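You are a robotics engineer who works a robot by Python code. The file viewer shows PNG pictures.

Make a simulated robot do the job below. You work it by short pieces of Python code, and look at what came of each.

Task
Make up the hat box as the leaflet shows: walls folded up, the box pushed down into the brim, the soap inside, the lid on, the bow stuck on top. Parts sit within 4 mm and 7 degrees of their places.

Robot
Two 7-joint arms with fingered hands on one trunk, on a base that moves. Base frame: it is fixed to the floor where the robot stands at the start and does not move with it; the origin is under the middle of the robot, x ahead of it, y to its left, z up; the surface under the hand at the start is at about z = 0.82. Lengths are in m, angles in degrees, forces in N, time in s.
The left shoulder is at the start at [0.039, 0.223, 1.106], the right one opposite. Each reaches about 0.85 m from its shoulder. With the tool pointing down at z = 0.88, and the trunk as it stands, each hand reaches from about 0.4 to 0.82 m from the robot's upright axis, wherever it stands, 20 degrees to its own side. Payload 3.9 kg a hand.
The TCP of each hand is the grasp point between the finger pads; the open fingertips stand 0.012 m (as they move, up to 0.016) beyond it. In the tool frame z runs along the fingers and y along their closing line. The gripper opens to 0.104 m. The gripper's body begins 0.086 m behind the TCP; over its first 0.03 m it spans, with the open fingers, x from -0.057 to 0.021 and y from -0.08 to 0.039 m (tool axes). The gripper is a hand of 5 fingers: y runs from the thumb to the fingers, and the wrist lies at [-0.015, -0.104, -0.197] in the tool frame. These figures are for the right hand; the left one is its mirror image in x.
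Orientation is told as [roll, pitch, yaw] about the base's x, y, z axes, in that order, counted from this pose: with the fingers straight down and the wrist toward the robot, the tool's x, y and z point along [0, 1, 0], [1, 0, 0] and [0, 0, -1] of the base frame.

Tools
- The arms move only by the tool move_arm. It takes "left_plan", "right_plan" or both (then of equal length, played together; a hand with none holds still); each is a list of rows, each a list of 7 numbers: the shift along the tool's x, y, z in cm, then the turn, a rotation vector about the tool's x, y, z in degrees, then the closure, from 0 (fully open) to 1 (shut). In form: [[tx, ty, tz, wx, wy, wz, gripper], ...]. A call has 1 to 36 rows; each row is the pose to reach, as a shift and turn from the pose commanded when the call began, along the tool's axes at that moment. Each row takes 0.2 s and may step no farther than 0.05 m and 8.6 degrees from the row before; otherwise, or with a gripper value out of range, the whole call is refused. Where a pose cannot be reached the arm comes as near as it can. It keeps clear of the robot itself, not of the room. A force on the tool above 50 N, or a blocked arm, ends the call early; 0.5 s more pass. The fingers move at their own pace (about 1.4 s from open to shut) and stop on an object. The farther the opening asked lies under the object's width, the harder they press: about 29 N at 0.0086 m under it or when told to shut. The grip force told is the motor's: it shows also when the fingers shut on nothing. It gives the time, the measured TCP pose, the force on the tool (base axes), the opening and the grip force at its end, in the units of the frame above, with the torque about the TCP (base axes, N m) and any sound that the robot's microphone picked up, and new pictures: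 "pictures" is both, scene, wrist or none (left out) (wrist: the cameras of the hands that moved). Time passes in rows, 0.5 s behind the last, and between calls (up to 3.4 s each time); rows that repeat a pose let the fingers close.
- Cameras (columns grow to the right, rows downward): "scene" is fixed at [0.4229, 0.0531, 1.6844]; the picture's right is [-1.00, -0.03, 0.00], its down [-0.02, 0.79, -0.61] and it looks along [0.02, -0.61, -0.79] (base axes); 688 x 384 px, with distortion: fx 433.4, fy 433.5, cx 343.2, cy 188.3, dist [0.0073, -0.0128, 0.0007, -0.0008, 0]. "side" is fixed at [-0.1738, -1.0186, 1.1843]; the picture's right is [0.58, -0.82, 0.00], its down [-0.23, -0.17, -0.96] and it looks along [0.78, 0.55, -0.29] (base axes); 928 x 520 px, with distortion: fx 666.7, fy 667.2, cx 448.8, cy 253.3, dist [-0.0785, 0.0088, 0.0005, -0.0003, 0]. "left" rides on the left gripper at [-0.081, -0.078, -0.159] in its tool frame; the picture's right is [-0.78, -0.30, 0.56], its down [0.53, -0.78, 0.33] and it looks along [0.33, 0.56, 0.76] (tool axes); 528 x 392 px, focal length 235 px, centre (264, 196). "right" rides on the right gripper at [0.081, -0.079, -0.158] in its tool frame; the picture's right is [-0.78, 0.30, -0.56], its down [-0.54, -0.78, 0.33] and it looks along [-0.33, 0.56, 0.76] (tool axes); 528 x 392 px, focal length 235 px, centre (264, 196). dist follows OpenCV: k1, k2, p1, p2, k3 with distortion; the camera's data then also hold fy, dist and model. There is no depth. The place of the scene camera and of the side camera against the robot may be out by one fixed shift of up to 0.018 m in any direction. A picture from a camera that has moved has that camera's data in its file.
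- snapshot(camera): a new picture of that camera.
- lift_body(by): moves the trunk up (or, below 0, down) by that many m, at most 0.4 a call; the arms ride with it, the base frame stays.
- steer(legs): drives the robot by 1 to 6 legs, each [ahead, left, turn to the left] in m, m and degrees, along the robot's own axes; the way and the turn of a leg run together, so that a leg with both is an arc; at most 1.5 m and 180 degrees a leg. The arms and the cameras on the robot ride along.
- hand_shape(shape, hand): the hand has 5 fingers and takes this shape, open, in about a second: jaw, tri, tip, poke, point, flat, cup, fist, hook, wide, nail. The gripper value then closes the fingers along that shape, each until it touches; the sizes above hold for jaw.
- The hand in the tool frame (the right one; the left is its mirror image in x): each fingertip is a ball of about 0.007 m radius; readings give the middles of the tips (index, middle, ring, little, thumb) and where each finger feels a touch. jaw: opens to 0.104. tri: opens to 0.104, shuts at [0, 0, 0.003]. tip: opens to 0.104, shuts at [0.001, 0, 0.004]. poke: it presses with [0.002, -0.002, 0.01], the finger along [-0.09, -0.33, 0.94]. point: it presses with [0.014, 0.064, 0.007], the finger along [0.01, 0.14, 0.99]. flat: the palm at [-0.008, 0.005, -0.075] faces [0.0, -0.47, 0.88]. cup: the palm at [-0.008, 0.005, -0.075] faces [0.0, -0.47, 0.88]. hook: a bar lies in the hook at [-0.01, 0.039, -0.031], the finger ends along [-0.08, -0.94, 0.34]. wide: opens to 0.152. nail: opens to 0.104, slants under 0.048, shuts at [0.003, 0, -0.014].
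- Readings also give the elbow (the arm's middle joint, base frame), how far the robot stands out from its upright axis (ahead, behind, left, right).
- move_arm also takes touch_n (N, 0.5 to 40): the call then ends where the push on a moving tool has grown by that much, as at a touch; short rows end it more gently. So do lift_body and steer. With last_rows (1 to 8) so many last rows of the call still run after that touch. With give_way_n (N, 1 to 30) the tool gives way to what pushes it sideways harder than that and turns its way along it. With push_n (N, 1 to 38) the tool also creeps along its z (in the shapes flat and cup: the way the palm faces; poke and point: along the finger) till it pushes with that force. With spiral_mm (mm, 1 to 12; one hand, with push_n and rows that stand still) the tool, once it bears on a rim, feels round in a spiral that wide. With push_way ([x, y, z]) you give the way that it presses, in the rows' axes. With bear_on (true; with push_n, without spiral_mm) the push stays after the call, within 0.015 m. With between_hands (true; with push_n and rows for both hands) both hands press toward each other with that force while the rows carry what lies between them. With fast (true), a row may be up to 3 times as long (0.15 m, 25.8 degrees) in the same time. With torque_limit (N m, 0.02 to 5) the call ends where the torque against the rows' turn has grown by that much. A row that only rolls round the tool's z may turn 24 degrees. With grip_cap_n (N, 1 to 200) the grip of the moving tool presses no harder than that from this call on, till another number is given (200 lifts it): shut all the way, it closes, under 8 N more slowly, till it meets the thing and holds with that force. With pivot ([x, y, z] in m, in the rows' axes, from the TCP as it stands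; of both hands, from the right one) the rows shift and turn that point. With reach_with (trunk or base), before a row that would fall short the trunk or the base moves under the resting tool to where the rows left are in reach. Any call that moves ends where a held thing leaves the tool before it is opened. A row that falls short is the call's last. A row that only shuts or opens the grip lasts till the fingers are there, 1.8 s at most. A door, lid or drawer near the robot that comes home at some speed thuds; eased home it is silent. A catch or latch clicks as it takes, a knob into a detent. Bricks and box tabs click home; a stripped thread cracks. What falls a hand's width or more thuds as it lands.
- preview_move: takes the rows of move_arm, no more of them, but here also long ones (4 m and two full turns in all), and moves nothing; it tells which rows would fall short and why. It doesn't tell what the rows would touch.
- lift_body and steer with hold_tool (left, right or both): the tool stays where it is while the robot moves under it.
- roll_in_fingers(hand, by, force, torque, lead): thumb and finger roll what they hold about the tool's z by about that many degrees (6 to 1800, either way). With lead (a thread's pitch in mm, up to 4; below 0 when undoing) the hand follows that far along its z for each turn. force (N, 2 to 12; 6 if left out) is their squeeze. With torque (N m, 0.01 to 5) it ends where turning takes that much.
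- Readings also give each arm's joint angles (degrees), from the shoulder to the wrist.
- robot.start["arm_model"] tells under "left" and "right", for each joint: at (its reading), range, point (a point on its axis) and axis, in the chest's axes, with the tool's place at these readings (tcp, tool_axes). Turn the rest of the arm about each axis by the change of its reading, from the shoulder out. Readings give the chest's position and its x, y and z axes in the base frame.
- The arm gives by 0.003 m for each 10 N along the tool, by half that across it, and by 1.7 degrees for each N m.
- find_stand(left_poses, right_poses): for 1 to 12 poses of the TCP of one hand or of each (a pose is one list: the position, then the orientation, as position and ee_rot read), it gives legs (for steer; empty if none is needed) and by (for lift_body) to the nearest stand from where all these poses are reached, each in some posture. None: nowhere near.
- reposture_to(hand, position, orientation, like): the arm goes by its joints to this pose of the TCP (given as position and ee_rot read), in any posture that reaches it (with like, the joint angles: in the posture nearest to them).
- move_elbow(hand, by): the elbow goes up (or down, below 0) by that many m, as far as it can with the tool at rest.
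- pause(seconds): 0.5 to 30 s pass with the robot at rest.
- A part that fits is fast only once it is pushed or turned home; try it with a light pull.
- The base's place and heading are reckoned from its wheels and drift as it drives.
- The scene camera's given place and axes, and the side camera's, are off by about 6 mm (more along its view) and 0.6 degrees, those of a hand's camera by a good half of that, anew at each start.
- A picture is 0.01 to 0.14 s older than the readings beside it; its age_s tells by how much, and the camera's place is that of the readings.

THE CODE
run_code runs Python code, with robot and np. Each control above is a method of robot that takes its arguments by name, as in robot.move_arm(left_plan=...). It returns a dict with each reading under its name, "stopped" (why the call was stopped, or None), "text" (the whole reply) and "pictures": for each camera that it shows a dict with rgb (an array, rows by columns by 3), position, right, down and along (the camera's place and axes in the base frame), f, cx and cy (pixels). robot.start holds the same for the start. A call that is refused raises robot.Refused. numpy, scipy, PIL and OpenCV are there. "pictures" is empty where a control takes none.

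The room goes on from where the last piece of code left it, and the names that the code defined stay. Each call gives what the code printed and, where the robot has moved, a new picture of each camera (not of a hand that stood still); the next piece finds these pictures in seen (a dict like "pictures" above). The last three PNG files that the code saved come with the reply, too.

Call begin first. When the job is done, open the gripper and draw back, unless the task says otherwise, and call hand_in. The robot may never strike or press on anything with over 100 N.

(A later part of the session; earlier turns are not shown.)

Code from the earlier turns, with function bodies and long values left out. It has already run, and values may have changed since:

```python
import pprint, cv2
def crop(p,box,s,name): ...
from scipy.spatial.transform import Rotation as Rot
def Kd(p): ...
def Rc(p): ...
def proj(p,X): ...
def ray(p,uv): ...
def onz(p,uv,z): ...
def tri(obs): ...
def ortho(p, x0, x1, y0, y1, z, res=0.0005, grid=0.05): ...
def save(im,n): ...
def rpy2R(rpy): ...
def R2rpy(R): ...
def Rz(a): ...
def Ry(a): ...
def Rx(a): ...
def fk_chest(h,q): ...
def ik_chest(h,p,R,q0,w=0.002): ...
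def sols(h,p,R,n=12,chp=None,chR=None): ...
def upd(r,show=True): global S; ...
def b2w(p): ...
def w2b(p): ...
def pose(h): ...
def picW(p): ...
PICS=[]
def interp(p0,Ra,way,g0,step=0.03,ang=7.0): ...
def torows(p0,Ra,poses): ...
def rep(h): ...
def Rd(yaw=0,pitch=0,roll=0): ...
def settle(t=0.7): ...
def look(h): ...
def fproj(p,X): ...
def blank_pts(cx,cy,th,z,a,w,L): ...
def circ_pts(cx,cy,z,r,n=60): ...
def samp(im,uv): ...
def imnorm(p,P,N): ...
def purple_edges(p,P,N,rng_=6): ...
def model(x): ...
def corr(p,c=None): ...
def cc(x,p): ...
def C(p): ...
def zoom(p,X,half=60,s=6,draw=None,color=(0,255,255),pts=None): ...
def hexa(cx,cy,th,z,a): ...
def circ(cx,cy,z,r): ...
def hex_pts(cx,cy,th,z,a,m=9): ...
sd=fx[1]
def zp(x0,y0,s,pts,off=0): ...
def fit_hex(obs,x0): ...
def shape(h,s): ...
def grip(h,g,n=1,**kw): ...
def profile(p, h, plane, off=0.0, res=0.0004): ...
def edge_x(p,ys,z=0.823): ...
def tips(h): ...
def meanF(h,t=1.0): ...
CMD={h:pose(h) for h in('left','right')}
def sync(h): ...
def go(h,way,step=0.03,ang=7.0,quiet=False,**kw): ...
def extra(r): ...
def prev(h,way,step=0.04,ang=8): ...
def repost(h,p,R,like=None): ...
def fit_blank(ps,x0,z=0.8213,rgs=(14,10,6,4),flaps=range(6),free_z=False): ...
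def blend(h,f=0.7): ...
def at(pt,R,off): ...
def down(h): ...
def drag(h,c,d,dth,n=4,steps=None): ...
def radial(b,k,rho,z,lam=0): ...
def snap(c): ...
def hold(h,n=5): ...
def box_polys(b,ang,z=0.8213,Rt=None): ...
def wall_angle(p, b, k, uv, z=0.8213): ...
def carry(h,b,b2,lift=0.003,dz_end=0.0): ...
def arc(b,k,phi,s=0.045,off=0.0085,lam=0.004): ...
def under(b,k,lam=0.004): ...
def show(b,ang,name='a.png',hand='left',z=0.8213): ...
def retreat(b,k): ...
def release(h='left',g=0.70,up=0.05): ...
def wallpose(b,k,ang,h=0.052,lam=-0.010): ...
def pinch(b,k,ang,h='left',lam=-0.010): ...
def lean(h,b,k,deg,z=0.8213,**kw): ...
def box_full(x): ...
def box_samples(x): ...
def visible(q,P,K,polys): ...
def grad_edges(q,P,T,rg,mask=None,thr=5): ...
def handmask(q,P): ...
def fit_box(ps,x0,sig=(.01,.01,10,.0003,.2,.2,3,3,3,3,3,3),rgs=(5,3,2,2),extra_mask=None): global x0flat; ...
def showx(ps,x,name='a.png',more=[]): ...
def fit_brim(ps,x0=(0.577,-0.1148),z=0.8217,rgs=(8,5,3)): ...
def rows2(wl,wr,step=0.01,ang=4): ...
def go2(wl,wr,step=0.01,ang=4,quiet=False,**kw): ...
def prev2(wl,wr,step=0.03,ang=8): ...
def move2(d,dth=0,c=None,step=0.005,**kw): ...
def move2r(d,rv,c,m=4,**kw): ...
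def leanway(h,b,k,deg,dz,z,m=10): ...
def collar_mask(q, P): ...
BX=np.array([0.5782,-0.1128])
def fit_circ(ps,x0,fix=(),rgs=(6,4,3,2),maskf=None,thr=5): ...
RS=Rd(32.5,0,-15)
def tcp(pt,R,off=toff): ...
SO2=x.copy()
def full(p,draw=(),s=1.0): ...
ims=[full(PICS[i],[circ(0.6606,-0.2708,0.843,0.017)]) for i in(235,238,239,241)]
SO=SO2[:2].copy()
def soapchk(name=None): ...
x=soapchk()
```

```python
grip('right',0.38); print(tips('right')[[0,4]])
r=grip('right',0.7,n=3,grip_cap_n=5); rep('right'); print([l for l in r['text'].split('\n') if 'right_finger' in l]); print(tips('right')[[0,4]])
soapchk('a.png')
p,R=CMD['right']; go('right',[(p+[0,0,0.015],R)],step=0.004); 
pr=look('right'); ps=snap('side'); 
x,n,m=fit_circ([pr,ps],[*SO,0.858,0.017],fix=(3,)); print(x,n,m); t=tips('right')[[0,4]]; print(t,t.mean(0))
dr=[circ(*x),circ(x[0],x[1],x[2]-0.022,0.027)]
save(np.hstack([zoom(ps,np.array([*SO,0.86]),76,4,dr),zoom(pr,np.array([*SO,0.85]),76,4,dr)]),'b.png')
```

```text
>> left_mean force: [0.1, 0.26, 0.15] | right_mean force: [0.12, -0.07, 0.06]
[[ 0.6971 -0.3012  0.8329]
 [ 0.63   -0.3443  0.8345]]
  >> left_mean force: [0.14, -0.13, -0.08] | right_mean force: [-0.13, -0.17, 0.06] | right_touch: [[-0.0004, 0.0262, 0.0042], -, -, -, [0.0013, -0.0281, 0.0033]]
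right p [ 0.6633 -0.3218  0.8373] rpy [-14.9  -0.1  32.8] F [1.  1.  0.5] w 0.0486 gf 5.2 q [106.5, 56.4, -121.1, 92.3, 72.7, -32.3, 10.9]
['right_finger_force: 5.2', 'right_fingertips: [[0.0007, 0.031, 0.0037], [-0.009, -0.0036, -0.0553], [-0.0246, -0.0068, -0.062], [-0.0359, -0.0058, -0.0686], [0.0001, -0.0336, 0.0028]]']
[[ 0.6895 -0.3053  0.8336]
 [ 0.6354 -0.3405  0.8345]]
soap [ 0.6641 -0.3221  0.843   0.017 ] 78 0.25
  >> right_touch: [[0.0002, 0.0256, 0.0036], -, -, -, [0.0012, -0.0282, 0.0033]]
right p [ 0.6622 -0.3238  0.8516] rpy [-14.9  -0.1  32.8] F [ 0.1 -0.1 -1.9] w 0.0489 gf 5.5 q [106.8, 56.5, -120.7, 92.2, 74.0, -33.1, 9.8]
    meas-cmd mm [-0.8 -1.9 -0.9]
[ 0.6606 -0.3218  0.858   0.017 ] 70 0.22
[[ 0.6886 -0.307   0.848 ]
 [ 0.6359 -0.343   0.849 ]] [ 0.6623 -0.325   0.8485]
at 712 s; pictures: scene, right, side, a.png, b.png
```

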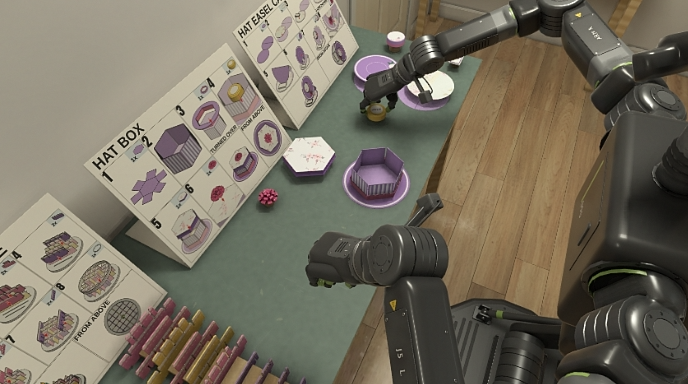

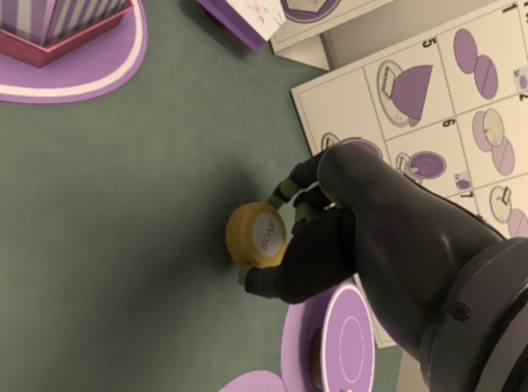

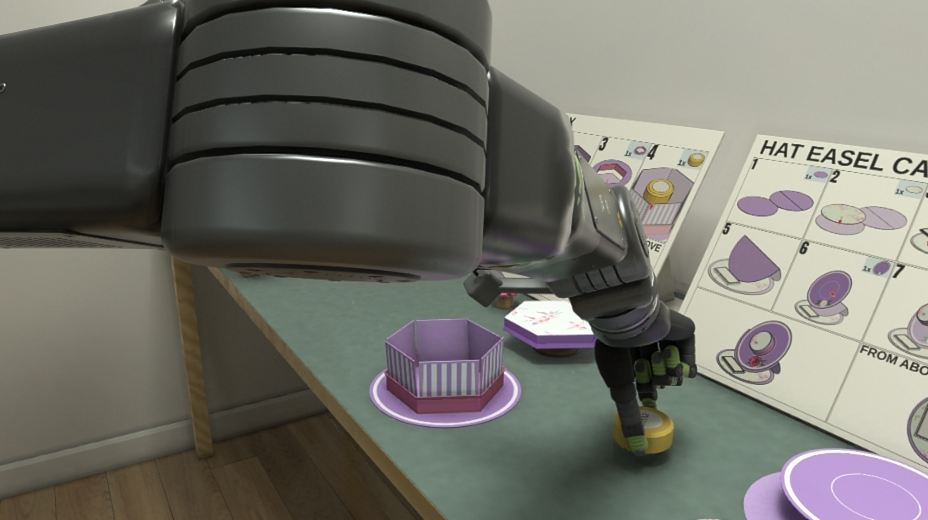

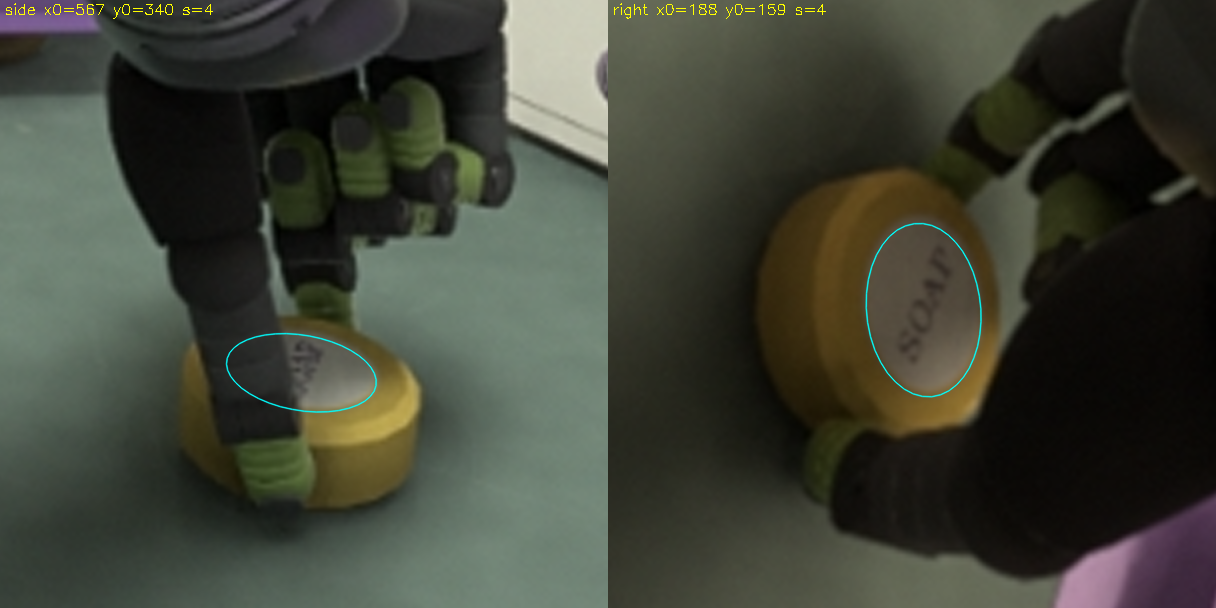

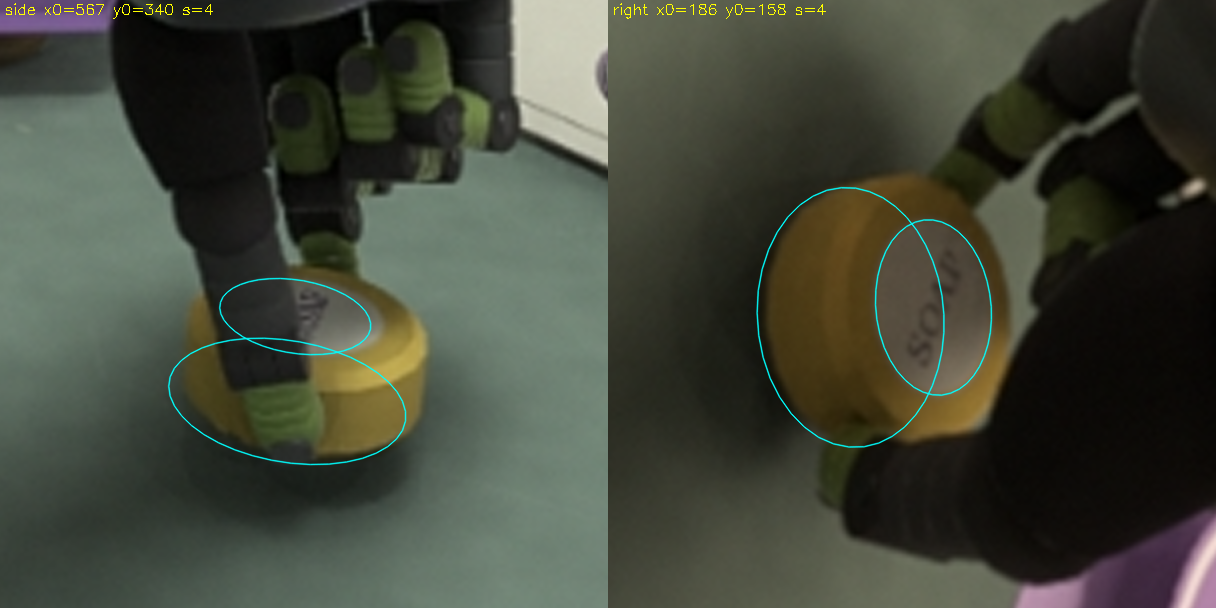

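```python
blend('right')
go('right',[(tcp([*SO,0.93],RS),RS)],step=0.008)
pr=look('right'); ps=snap('side'); t=tips('right')[[0,4]].mean(0); print(t)
dr=[circ(t[0],t[1],t[2]+0.009,0.017),circ(t[0],t[1],t[2]-0.013,0.027)]
save(np.hstack([zoom(ps,t,60,5,dr),zoom(pr,t,60,5,dr)]),'a.png')
prev('right',[(tcp([*BX,0.93],RS),RS),(tcp([*BX,0.835],RS),RS)])
```

```text
>> right_touch: [[0.0001, 0.026, 0.0042], -, -, -, [0.0012, -0.0279, 0.0038]]
right p [ 0.6622 -0.319   0.9331] rpy [-14.9   0.   32.3] F [ 0.9 -0.2 -0.2] w 0.0489 gf 4.9 q [114.1, 57.8, -116.6, 93.9, 81.8, -43.1, 4.6]
    meas-cmd mm [-0.4  3.2 -0.8]
[ 0.6627 -0.3221  0.9311]
every row is in reach
right fingertips at the last pose, as now bent (base frame): [[0.401, -0.612, 0.835], [0.366, -0.611, 0.896], [0.367, -0.625, 0.907], [0.367, -0.635, 0.916], [0.338, -0.623, 0.836]]
at 716 s; pictures: scene, right, side, a.png
```

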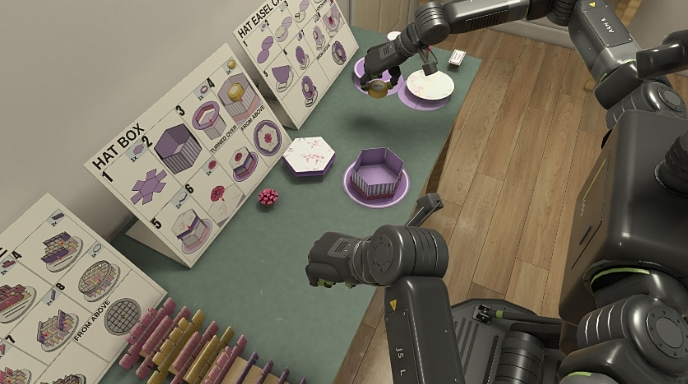

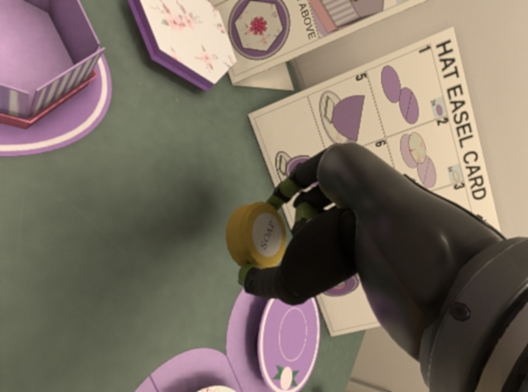

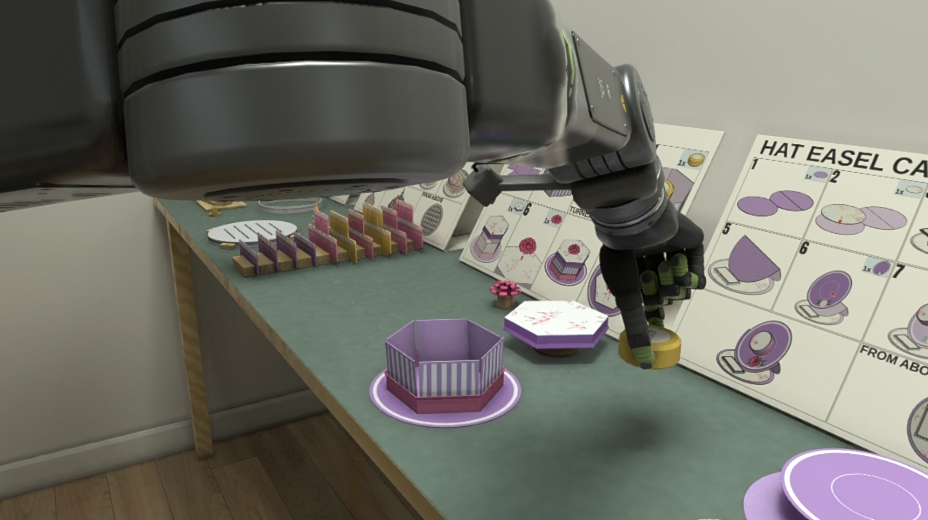

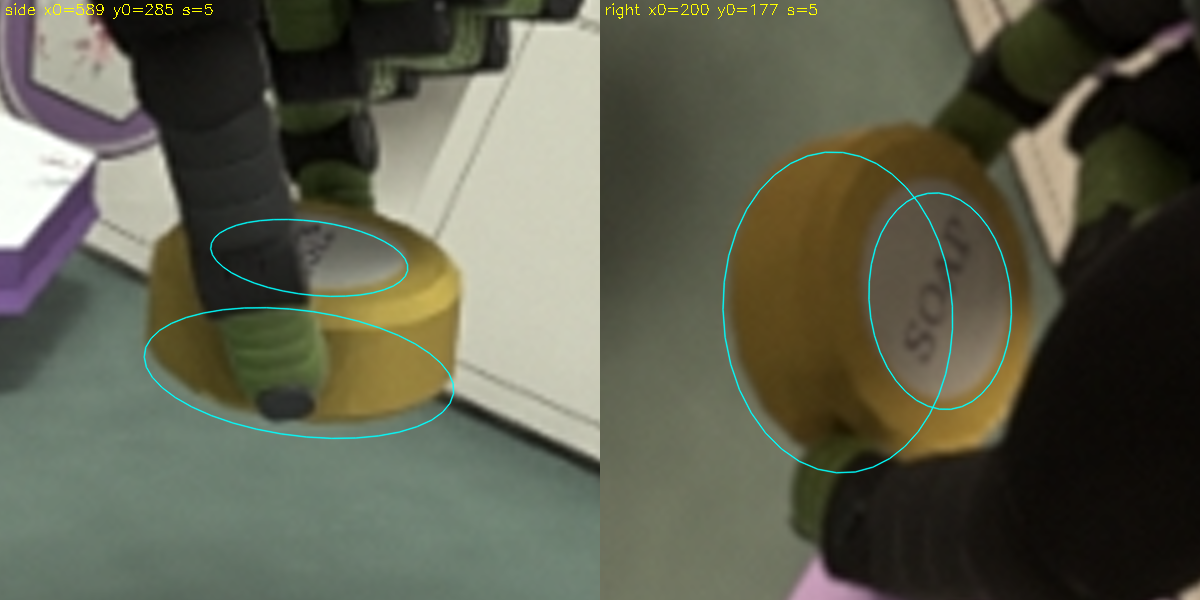

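```python
mid=(SO+BX)/2
go('right',[(tcp([*mid,0.94],RS),RS)],step=0.01)
go('right',[(tcp([*BX,0.94],RS),RS)],step=0.01); blend('right')
go('right',[(tcp([*BX,0.905],RS),RS)],step=0.005); blend('right')
pr=look('right'); ps=snap('side'); t=tips('right')[[0,4]].mean(0); print(t, tips('right'))
dr=[circ(t[0],t[1],t[2]+0.009,0.017),circ(t[0],t[1],t[2]-0.013,0.027),hexa(*BX,2.3,0.8815,0.055)]
save(np.hstack([zoom(ps,t,100,3,dr),zoom(pr,t,150,2,dr)]),'a.png')
```

```text
>> right_touch: [[0.0002, 0.0261, 0.0044], -, -, -, [0.0011, -0.0287, 0.0034]]
right p [ 0.6209 -0.2153  0.9445] rpy [-15.    0.   32.3] F [-0.1  0.5  0.5] w 0.0489 gf 5.1 q [117.2, 51.2, -115.9, 108.6, 68.9, -50.3, 30.3]
    meas-cmd mm [0.7 1.7 0.6]
  >> right_touch: [[-0.0002, 0.0267, 0.0044], -, -, -, [0.0003, -0.0278, 0.0032]]
right p [ 0.5783 -0.1097  0.9434] rpy [-14.9   0.   32.3] F [ 0.2  0.5 -1.2] w 0.0489 gf 5.1 q [117.7, 38.0, -113.6, 116.2, 62.4, -58.6, 52.2]
    meas-cmd mm [ 0.7  2.2 -0.5]
  >> right_touch: [[0.0003, 0.0262, 0.0043], -, -, -, [0.0006, -0.0283, 0.0032]]
right p [ 0.5784 -0.1127  0.9075] rpy [-15.    0.   32.3] F [-0.   1.8 -1.1] w 0.0489 gf 5.2 q [113.1, 38.2, -114.9, 116.4, 56.1, -57.5, 55.0]
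    meas-cmd mm [ 0.7 -0.8 -1.4]
[ 0.5782 -0.1136  0.9045] [[ 0.6047 -0.0963  0.9041]
 [ 0.5727 -0.1093  0.9657]
 [ 0.578  -0.1225  0.9759]
 [ 0.5822 -0.1305  0.9853]
 [ 0.5517 -0.131   0.9048]]
at 726 s; pictures: scene, right, side, a.png
```

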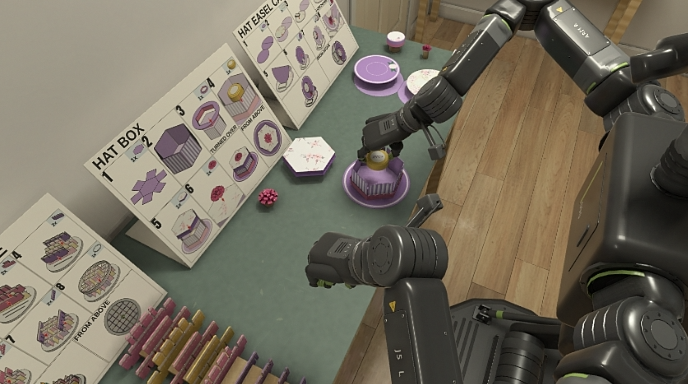

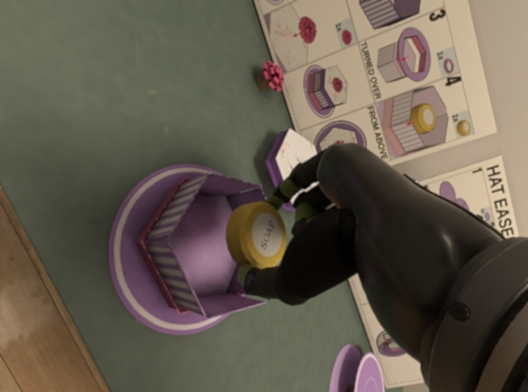

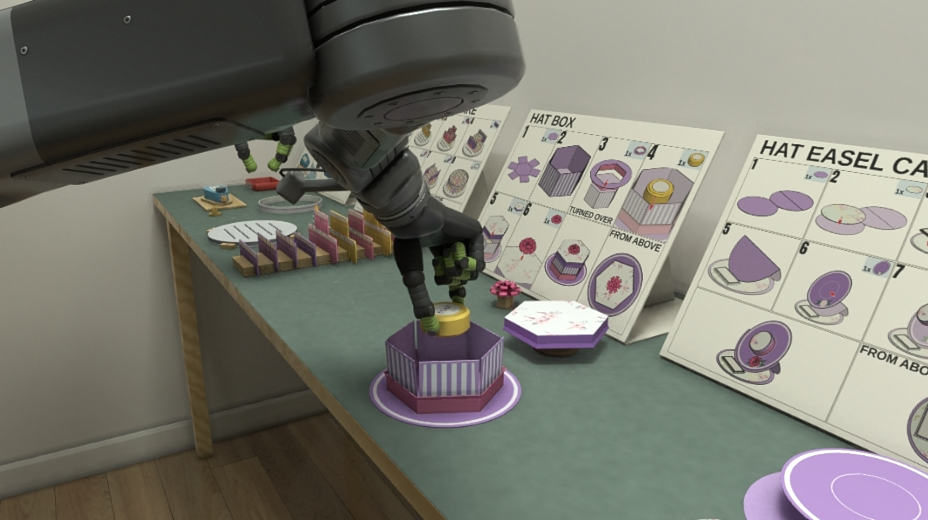

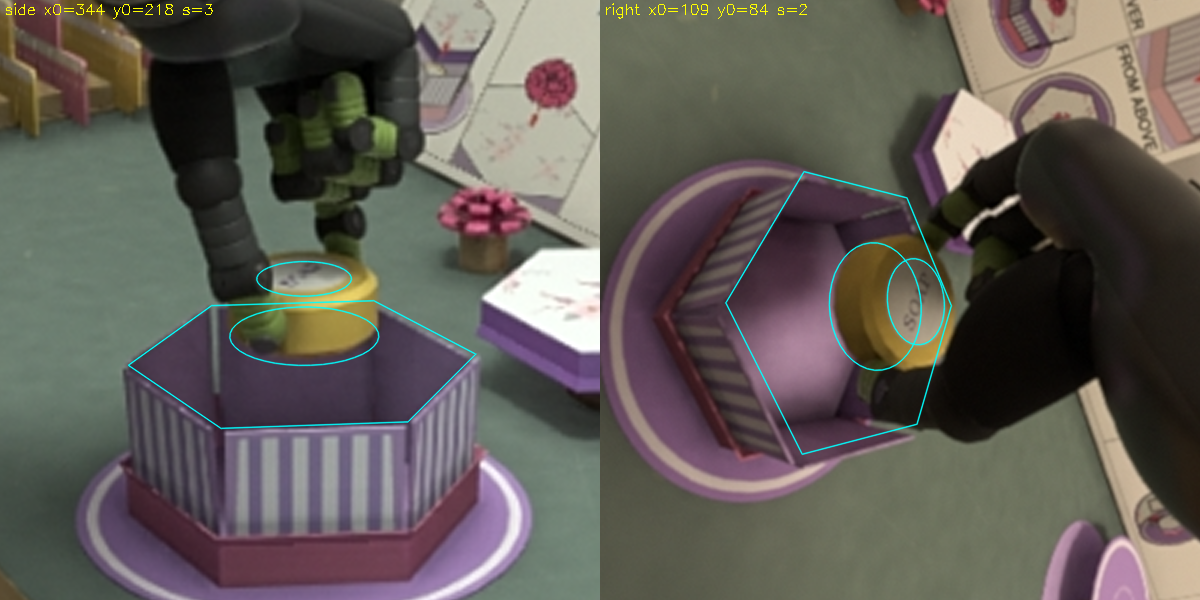

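```python
TG=BX-np.array([0.0012,0.0007])
go('right',[(tcp([*TG,0.875],RS),RS)],step=0.004); blend('right')
go('right',[(tcp([*TG,0.853],RS),RS)],step=0.003); blend('right')
pr=look('right'); ps=snap('side'); pc=snap('scene'); t=tips('right')[[0,4]].mean(0); print(t, tips('right'))
dr=[circ(*BX,t[2]+0.0095,0.017),circ(*BX,t[2]-0.0125,0.027)]
c=np.array([*BX,0.88])
save(np.hstack([zoom(ps,c,100,3,dr),zoom(pr,c,150,2,dr)]),'a.png'); save(zoom(pc,c,50,8,dr),'b.png')
```

```text
>> right_touch: [[0.0003, 0.0265, 0.0039], -, -, -, [0.0004, -0.0286, 0.0034]]
right p [ 0.5764 -0.1133  0.8791] rpy [-15.    0.   32.3] F [-0.2 -0.5 -0.2] w 0.0489 gf 4.9 q [108.7, 37.5, -116.6, 115.8, 50.1, -56.2, 58.3]
    meas-cmd mm [-0.  -0.6  0.2]
  >> right_touch: [[0.0001, 0.0256, 0.0038], -, -, -, [0.0007, -0.0289, 0.0035]]
right p [ 0.5763 -0.1121  0.857 ] rpy [-14.9   0.   32.3] F [-0.1 -0.5 -0.5] w 0.0489 gf 5.5 q [105.4, 36.9, -117.1, 115.0, 46.2, -55.8, 60.1]
    meas-cmd mm [-0.2  0.5  0.1]
[ 0.5763 -0.1132  0.854 ] [[ 0.6028 -0.0959  0.8536]
 [ 0.5708 -0.1089  0.9152]
 [ 0.5761 -0.122   0.9254]
 [ 0.5803 -0.1301  0.9348]
 [ 0.5498 -0.1306  0.8543]]
at 731 s; pictures: scene, right, side, a.png, b.png
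```

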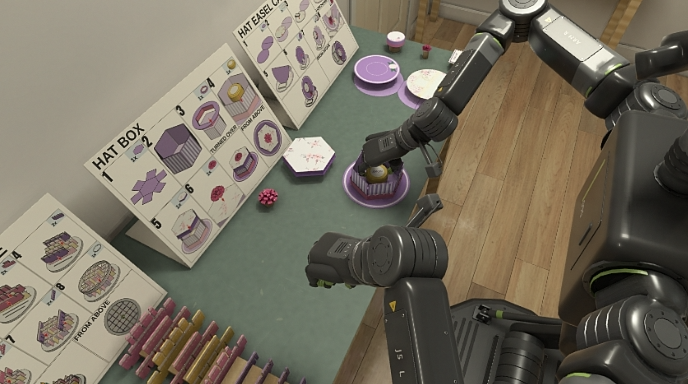

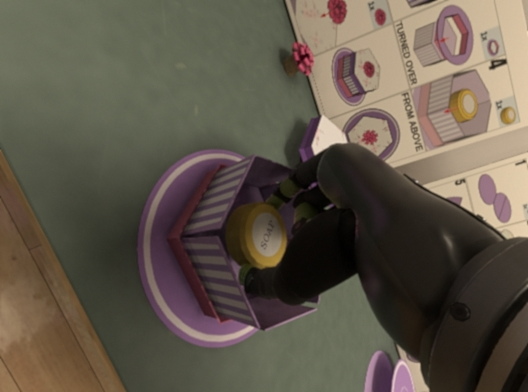

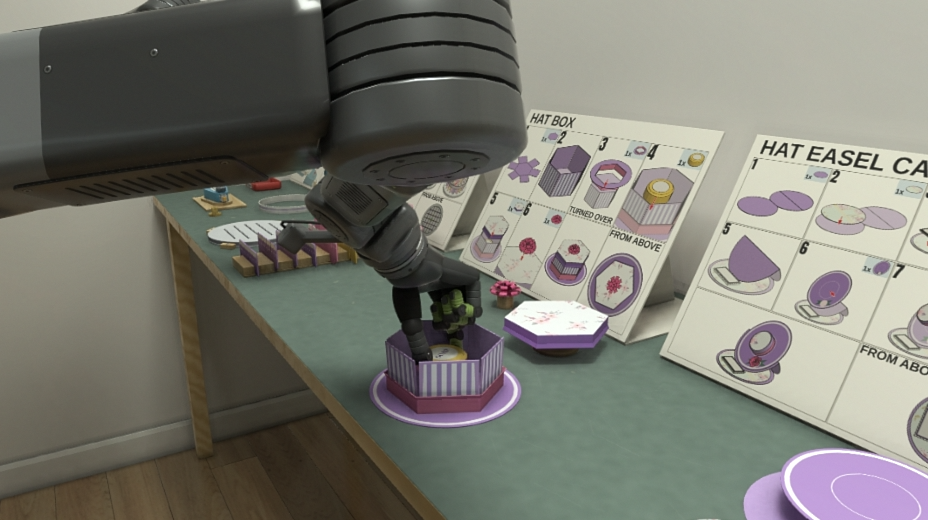

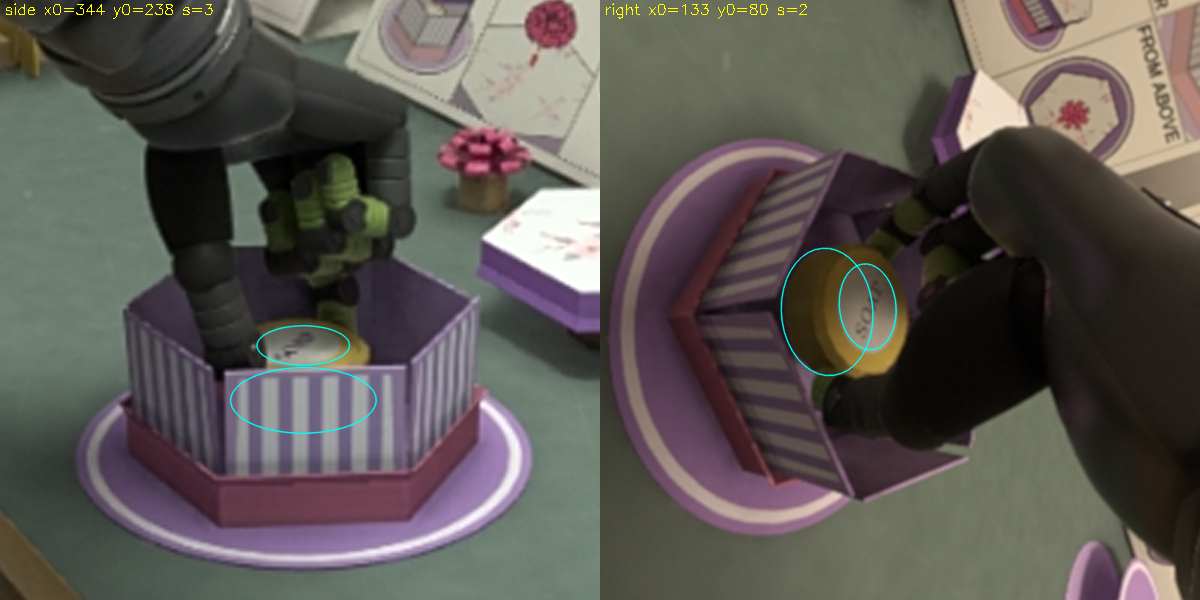

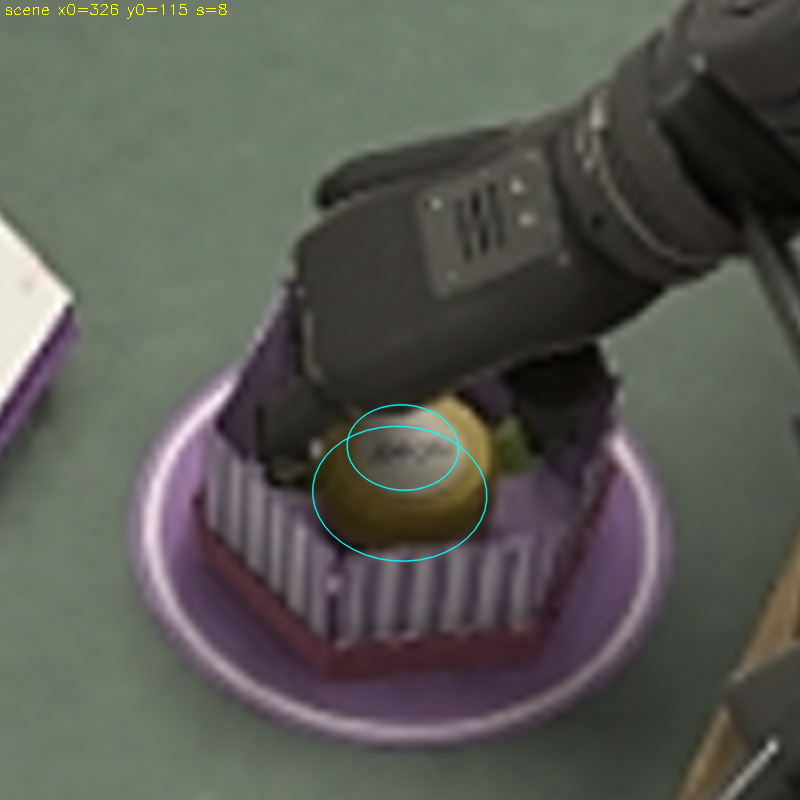

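```python
x,n,m=fit_circ([pr,ps,pc],[*BX,t[2]+0.0095,0.017],fix=(3,),rgs=(3,2,2)); print(x,n,m)
print(fit_brim([pr,ps,pc],x0=tuple(BX)))
TG=BX+np.array([0.0003,-0.0010])
go('right',[(tcp([*TG,0.843],RS),RS)],step=0.003); blend('right')
go('right',[(tcp([*TG,0.8345],RS),RS)],step=0.002,touch_n=3); print(meanF('right'))
pr=look('right'); ps=snap('side'); pc=snap('scene'); t=tips('right')[[0,4]].mean(0); print(t)
x,n,m=fit_circ([pr,pc],[*BX,0.844,0.017],fix=(3,),rgs=(3,2,2)); print(x,n,m)
dr=[circ(*BX,0.844,0.017),circ(*BX,0.841,0.027)]
save(np.hstack([zoom(ps,c,100,3,dr),zoom(pr,np.array([*BX,0.85]),100,3,dr)]),'a.png'); save(zoom(pc,c,50,8,dr),'b.png')
```

```text
[ 0.5742 -0.1121  0.867   0.017 ] 121 0.26
(array([ 0.5777, -0.1145]), 133, 0.2)
  >> right_touch: [[-0.0005, 0.0264, 0.0038], -, -, -, [0.0015, -0.0283, 0.0032]]
right p [ 0.579  -0.1127  0.8477] rpy [-15.3   0.2  32.7] F [ 0.3  0.2 -1.1] w 0.0487 gf 4.7 q [104.1, 36.5, -117.3, 114.1, 44.8, -55.4, 60.1]
    meas-cmd mm [1.1 0.2 0.8]
  >> right_touch: [[-0.0001, 0.0263, 0.0036], -, -, -, [0.0005, -0.0284, 0.0028]]
right p [ 0.5767 -0.1132  0.8379] rpy [-15.3   0.2  32.7] F [0.2 0.2 1.5] w 0.0487 gf 4.9 q [102.8, 36.6, -117.5, 113.9, 43.1, -55.3, 60.8]
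    meas-cmd mm [-1.2 -0.2 -0.5]
[-0.0277 -0.1953  0.85  ]
[ 0.5762 -0.1141  0.8345]
[ 0.576  -0.1123  0.8461  0.017 ] 90 0.01
at 736 s; pictures: scene, right, side, a.png, b.png
```

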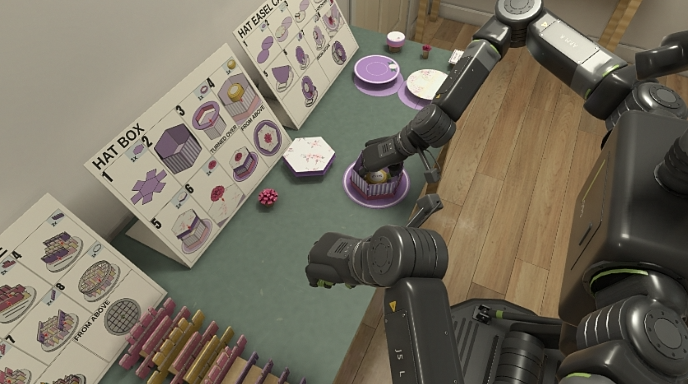

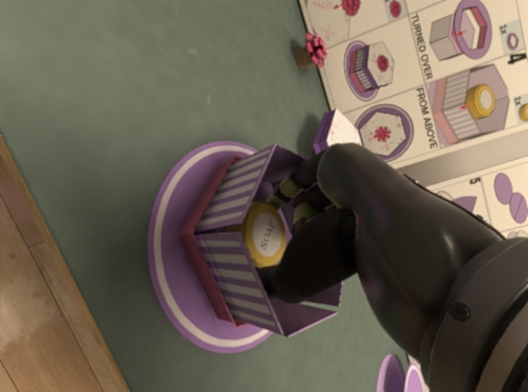

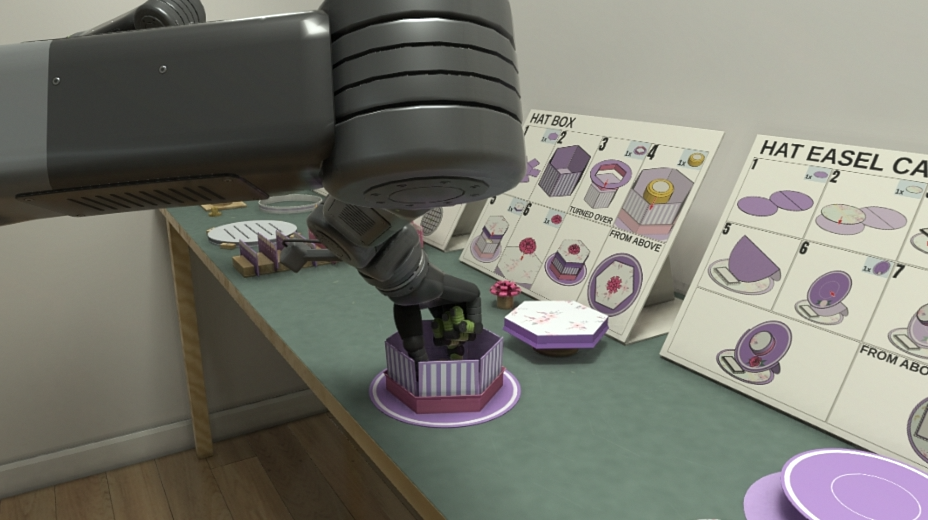

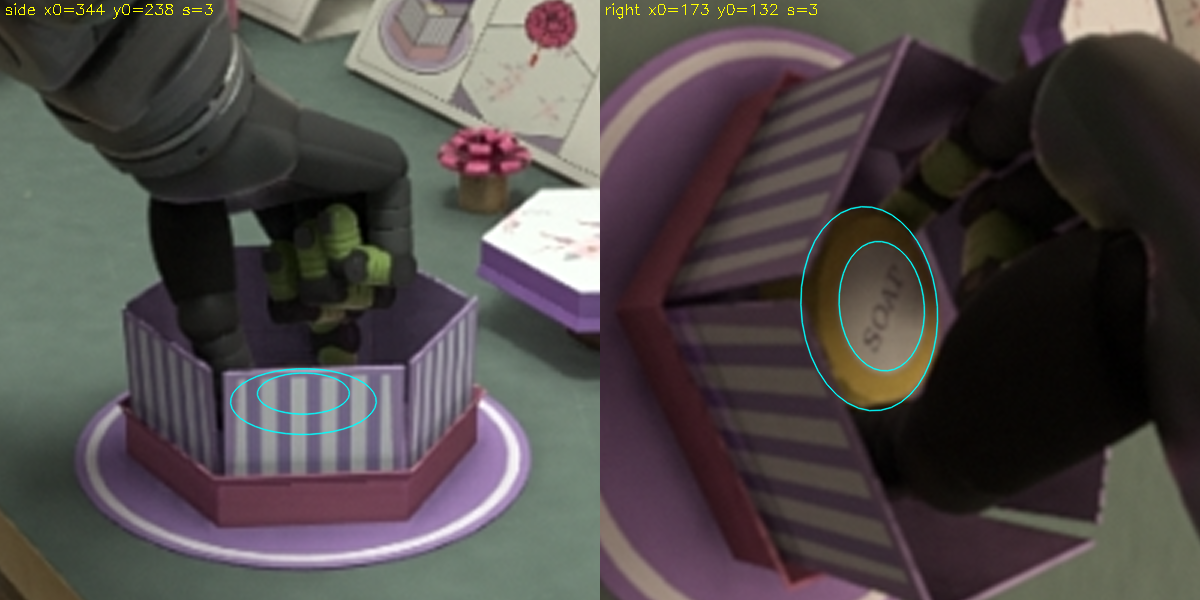

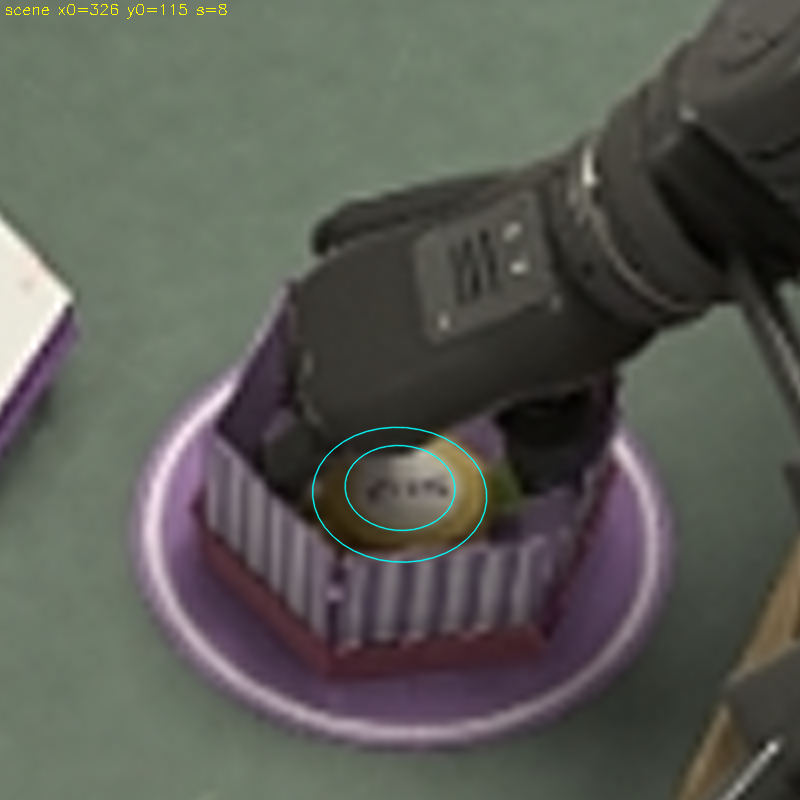

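```python
p,R=CMD['right']
go('right',[(p+[0.0008,0.0004,0.0004],R)],step=0.001)
r=grip('right',0.45,n=2); print(tips('right')[[0,4]]); 
blend('right')
p,R=CMD['right']
go('right',[(np.r_[p[:2]+[0.0005,0.0003],p[2]+0.022],R)],step=0.003)
go('right',[(np.r_[p[:2]+[0.0005,0.0003],0.93],R)],step=0.008); blend('right')
pr=look('right'); ps=snap('side'); pc=snap('scene')
b=fit_brim([pr,ps,pc],x0=tuple(BX)); print('brim',b); print('brim by right',fit_brim([pr],x0=tuple(BX)),'fixed',fit_brim([ps,pc],x0=tuple(BX)))
x,n,m=fit_circ([pr,pc],[*BX,0.844,0.017],fix=(2,3),rgs=(4,3,2,2)); print('soap',x,n,m)
dr=[circ(*b[0],0.844,0.017),circ(*b[0],0.841,0.027)]
save(np.hstack([zoom(ps,c,100,3,dr),zoom(pr,np.array([*BX,0.85]),100,3,dr)]),'a.png'); save(zoom(pc,c,50,8,dr),'b.png')
```

```text
>> right_touch: [[0.0006, 0.0262, 0.0044], -, -, -, [0.0005, -0.027, 0.0022]]
right p [ 0.5777 -0.1118  0.8381] rpy [-15.3   0.3  32.7] F [0.  0.7 0. ] w 0.0487 gf 5.1 q [102.8, 36.4, -117.5, 113.7, 43.3, -55.3, 60.7]
    meas-cmd mm [-1.1  0.7 -0.7]
  >> left_mean force: [-0.14, 0.24, 0.05] | right_mean force: [-0.18, -0.07, 0.05]
[[ 0.6079 -0.0944  0.8337]
 [ 0.5478 -0.1332  0.8357]]
right p [ 0.5771 -0.1123  0.8598] rpy [-15.3   0.2  32.7] F [-0.   0.3 -0.5] w 0.0579 gf 0.1 q [106.9, 36.8, -117.5, 115.1, 47.3, -55.7, 59.5]
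    meas-cmd mm [-1.5 -0.7 -0.6]
right p [ 0.5778 -0.1115  0.9294] rpy [-15.2   0.1  32.6] F [ 0.5  0.9 -0.9] w 0.0579 gf 0.1 q [113.0, 38.4, -113.1, 115.9, 58.2, -58.5, 52.7]
    meas-cmd mm [-0.8  0.1 -0.6]
brim (array([ 0.5781, -0.1135]), 133, 0.15)
brim by right (array([ 0.578 , -0.1134]), 50, 0.1) fixed (array([ 0.5782, -0.1135]), 94, 0.15)
soap [ 0.5767 -0.1117  0.844   0.017 ] 89 0.17
at 744 s; pictures: scene, right, side, a.png, b.png
```

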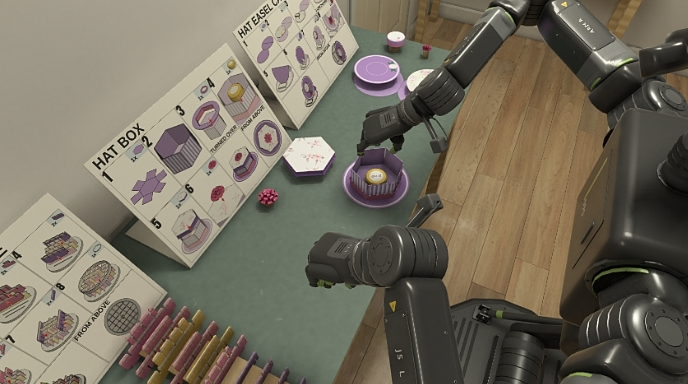

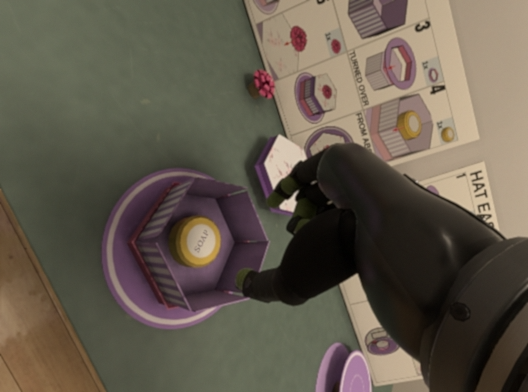

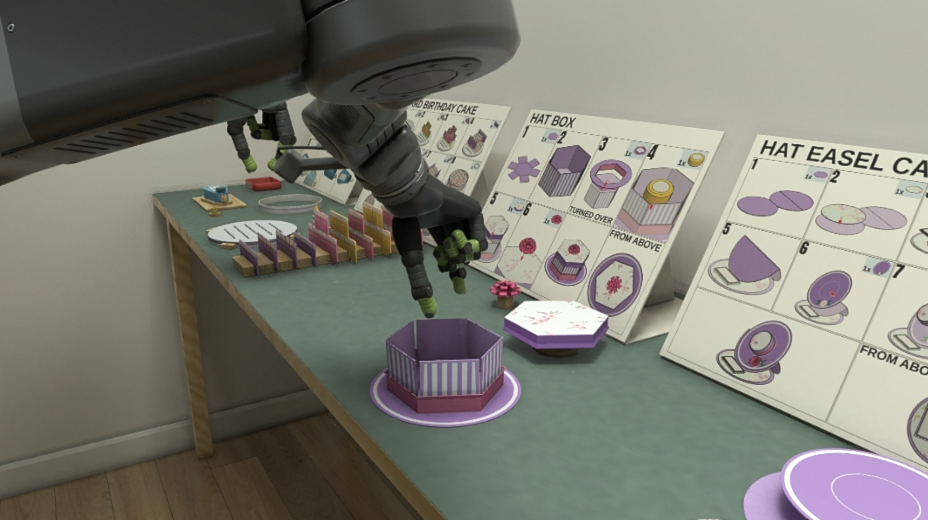

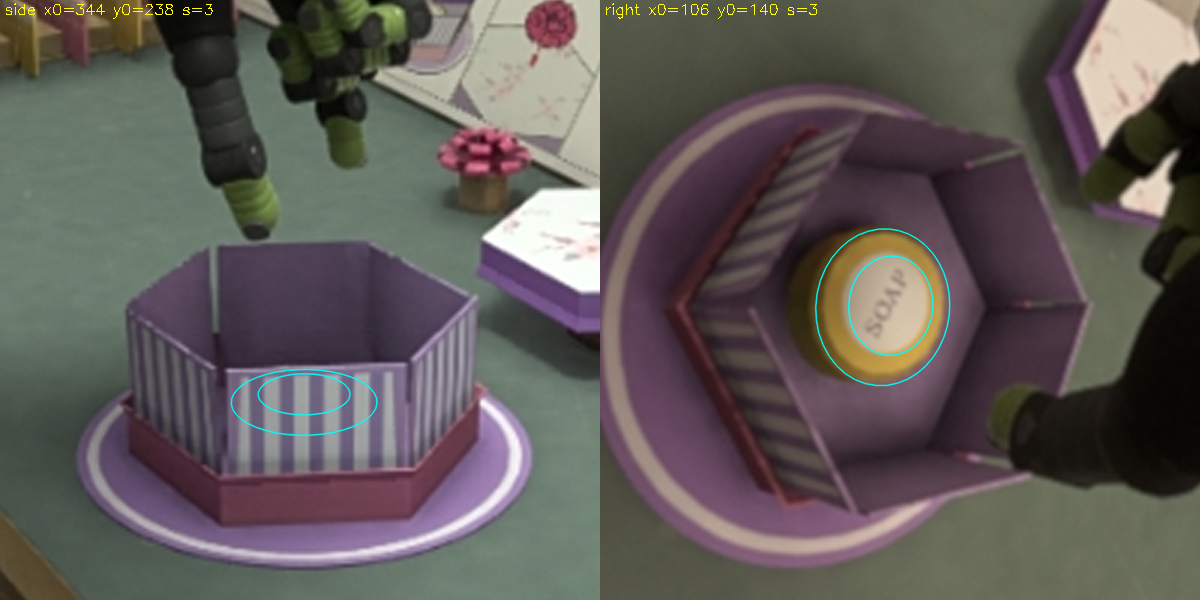

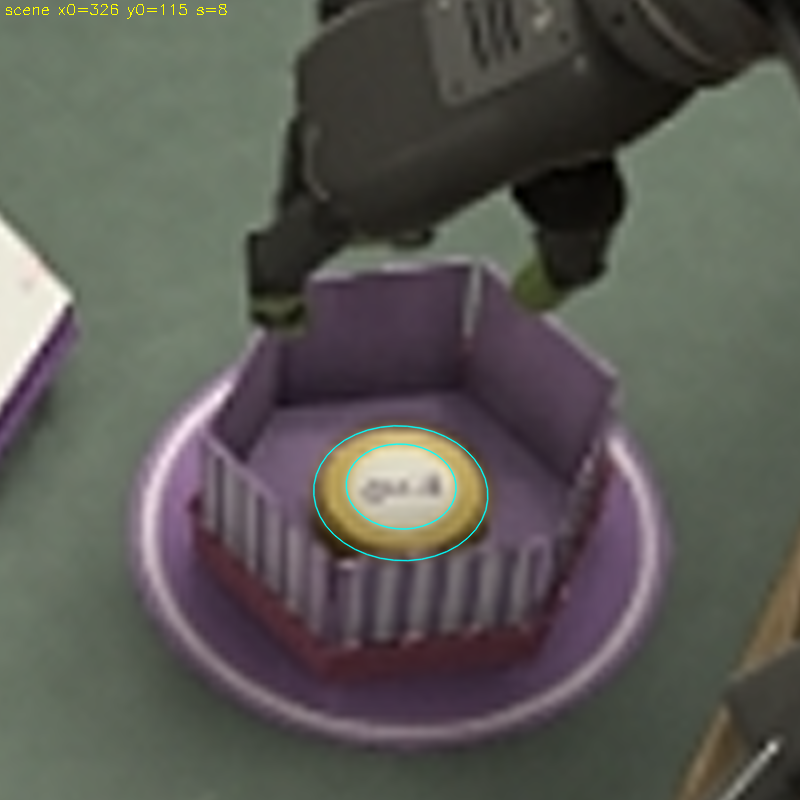

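```python
VS=[pr]
R1=Rd(32.5,0,0)
for P_,R_ in [((0.64,-0.13,0.95),R1),((0.685,-0.14,0.94),R1),((0.64,-0.22,0.94),R1)]:
    go('right',[(P_,R_)],step=0.015); VS.append(look('right'))
ps=snap('side'); pc=snap('scene')
for p in VS+[pc]:
    b=fit_brim([p],x0=tuple(BX)); x,n,m=fit_circ([p],[*BX,0.844,0.017],fix=(2,3),rgs=(4,3,2,2)); print(p['cam'],np.round(C(p)['position'],3),b,np.round(x,4),n,m,'rel mm',np.round((x[:2]-b[0])*1000,1))
x,n,m=fit_circ(VS+[pc],[*BX,0.844,0.017],rgs=(4,3,2,2)); print(x,n,m,fit_brim(VS,x0=tuple(BX)))
ims=[zoom(p,np.array([*BX,0.85]),100,3,[circ(*x)]) for p in VS]
save(np.vstack([np.hstack(ims[:2]),np.hstack(ims[2:])]),'a.png')
```

```text
right p [ 0.6391 -0.1312  0.9494] rpy [ 0.3 -0.1 32.8] F [ 0.9  0.4 -0.2] w 0.0579 gf 0.1 q [109.3, 41.9, -107.4, 96.5, 84.5, -47.1, 26.8]
    meas-cmd mm [-0.9 -1.2 -0.6]
right p [ 0.6832 -0.1409  0.9397] rpy [ 0.3 -0.1 32.8] F [0.2 0.5 0. ] w 0.0579 gf 0.1 q [105.3, 38.1, -105.2, 84.7, 89.5, -46.4, 16.7]
    meas-cmd mm [-1.8 -0.9 -0.3]
right p [ 0.6392 -0.2221  0.9399] rpy [ 0.3 -0.2 32.7] F [ 0.5  0.2 -0.3] w 0.0579 gf 0.0 q [105.6, 53.4, -104.0, 95.3, 89.7, -47.7, 11.0]
    meas-cmd mm [-0.8 -2.1 -0.1]
right [ 0.448 -0.056  1.059] (array([ 0.578 , -0.1134]), 50, 0.1) [ 0.5767 -0.1117  0.844   0.017 ] 52 0.1 rel mm [-1.3  1.7]
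right [ 0.529 -0.108  1.106] (array([ 0.5769, -0.1129]), 81, 0.1) [ 0.576  -0.1116  0.844   0.017 ] 52 0.25 rel mm [-0.9  1.3]
right [ 0.575 -0.119  1.097] (array([ 0.578 , -0.1127]), 45, 0.08) [ 0.5775 -0.1115  0.844   0.017 ] 52 0.25 rel mm [-0.4  1.2]
right [ 0.531 -0.2    1.097] (array([ 0.5782, -0.1137]), 47, 0.05) [ 0.5775 -0.1124  0.844   0.017 ] 52 0.25 rel mm [-0.7  1.3]
scene [0.352 0.533 1.677] (array([ 0.5783, -0.1139]), 67, 0.14) [ 0.5777 -0.1136  0.844   0.017 ] 46 0.22 rel mm [-0.6  0.3]
[ 0.5776 -0.1117  0.8427  0.0173] 238 0.26 (array([ 0.5778, -0.1131]), 196, 0.31)
at 751 s; pictures: scene, right, side, a.png
```

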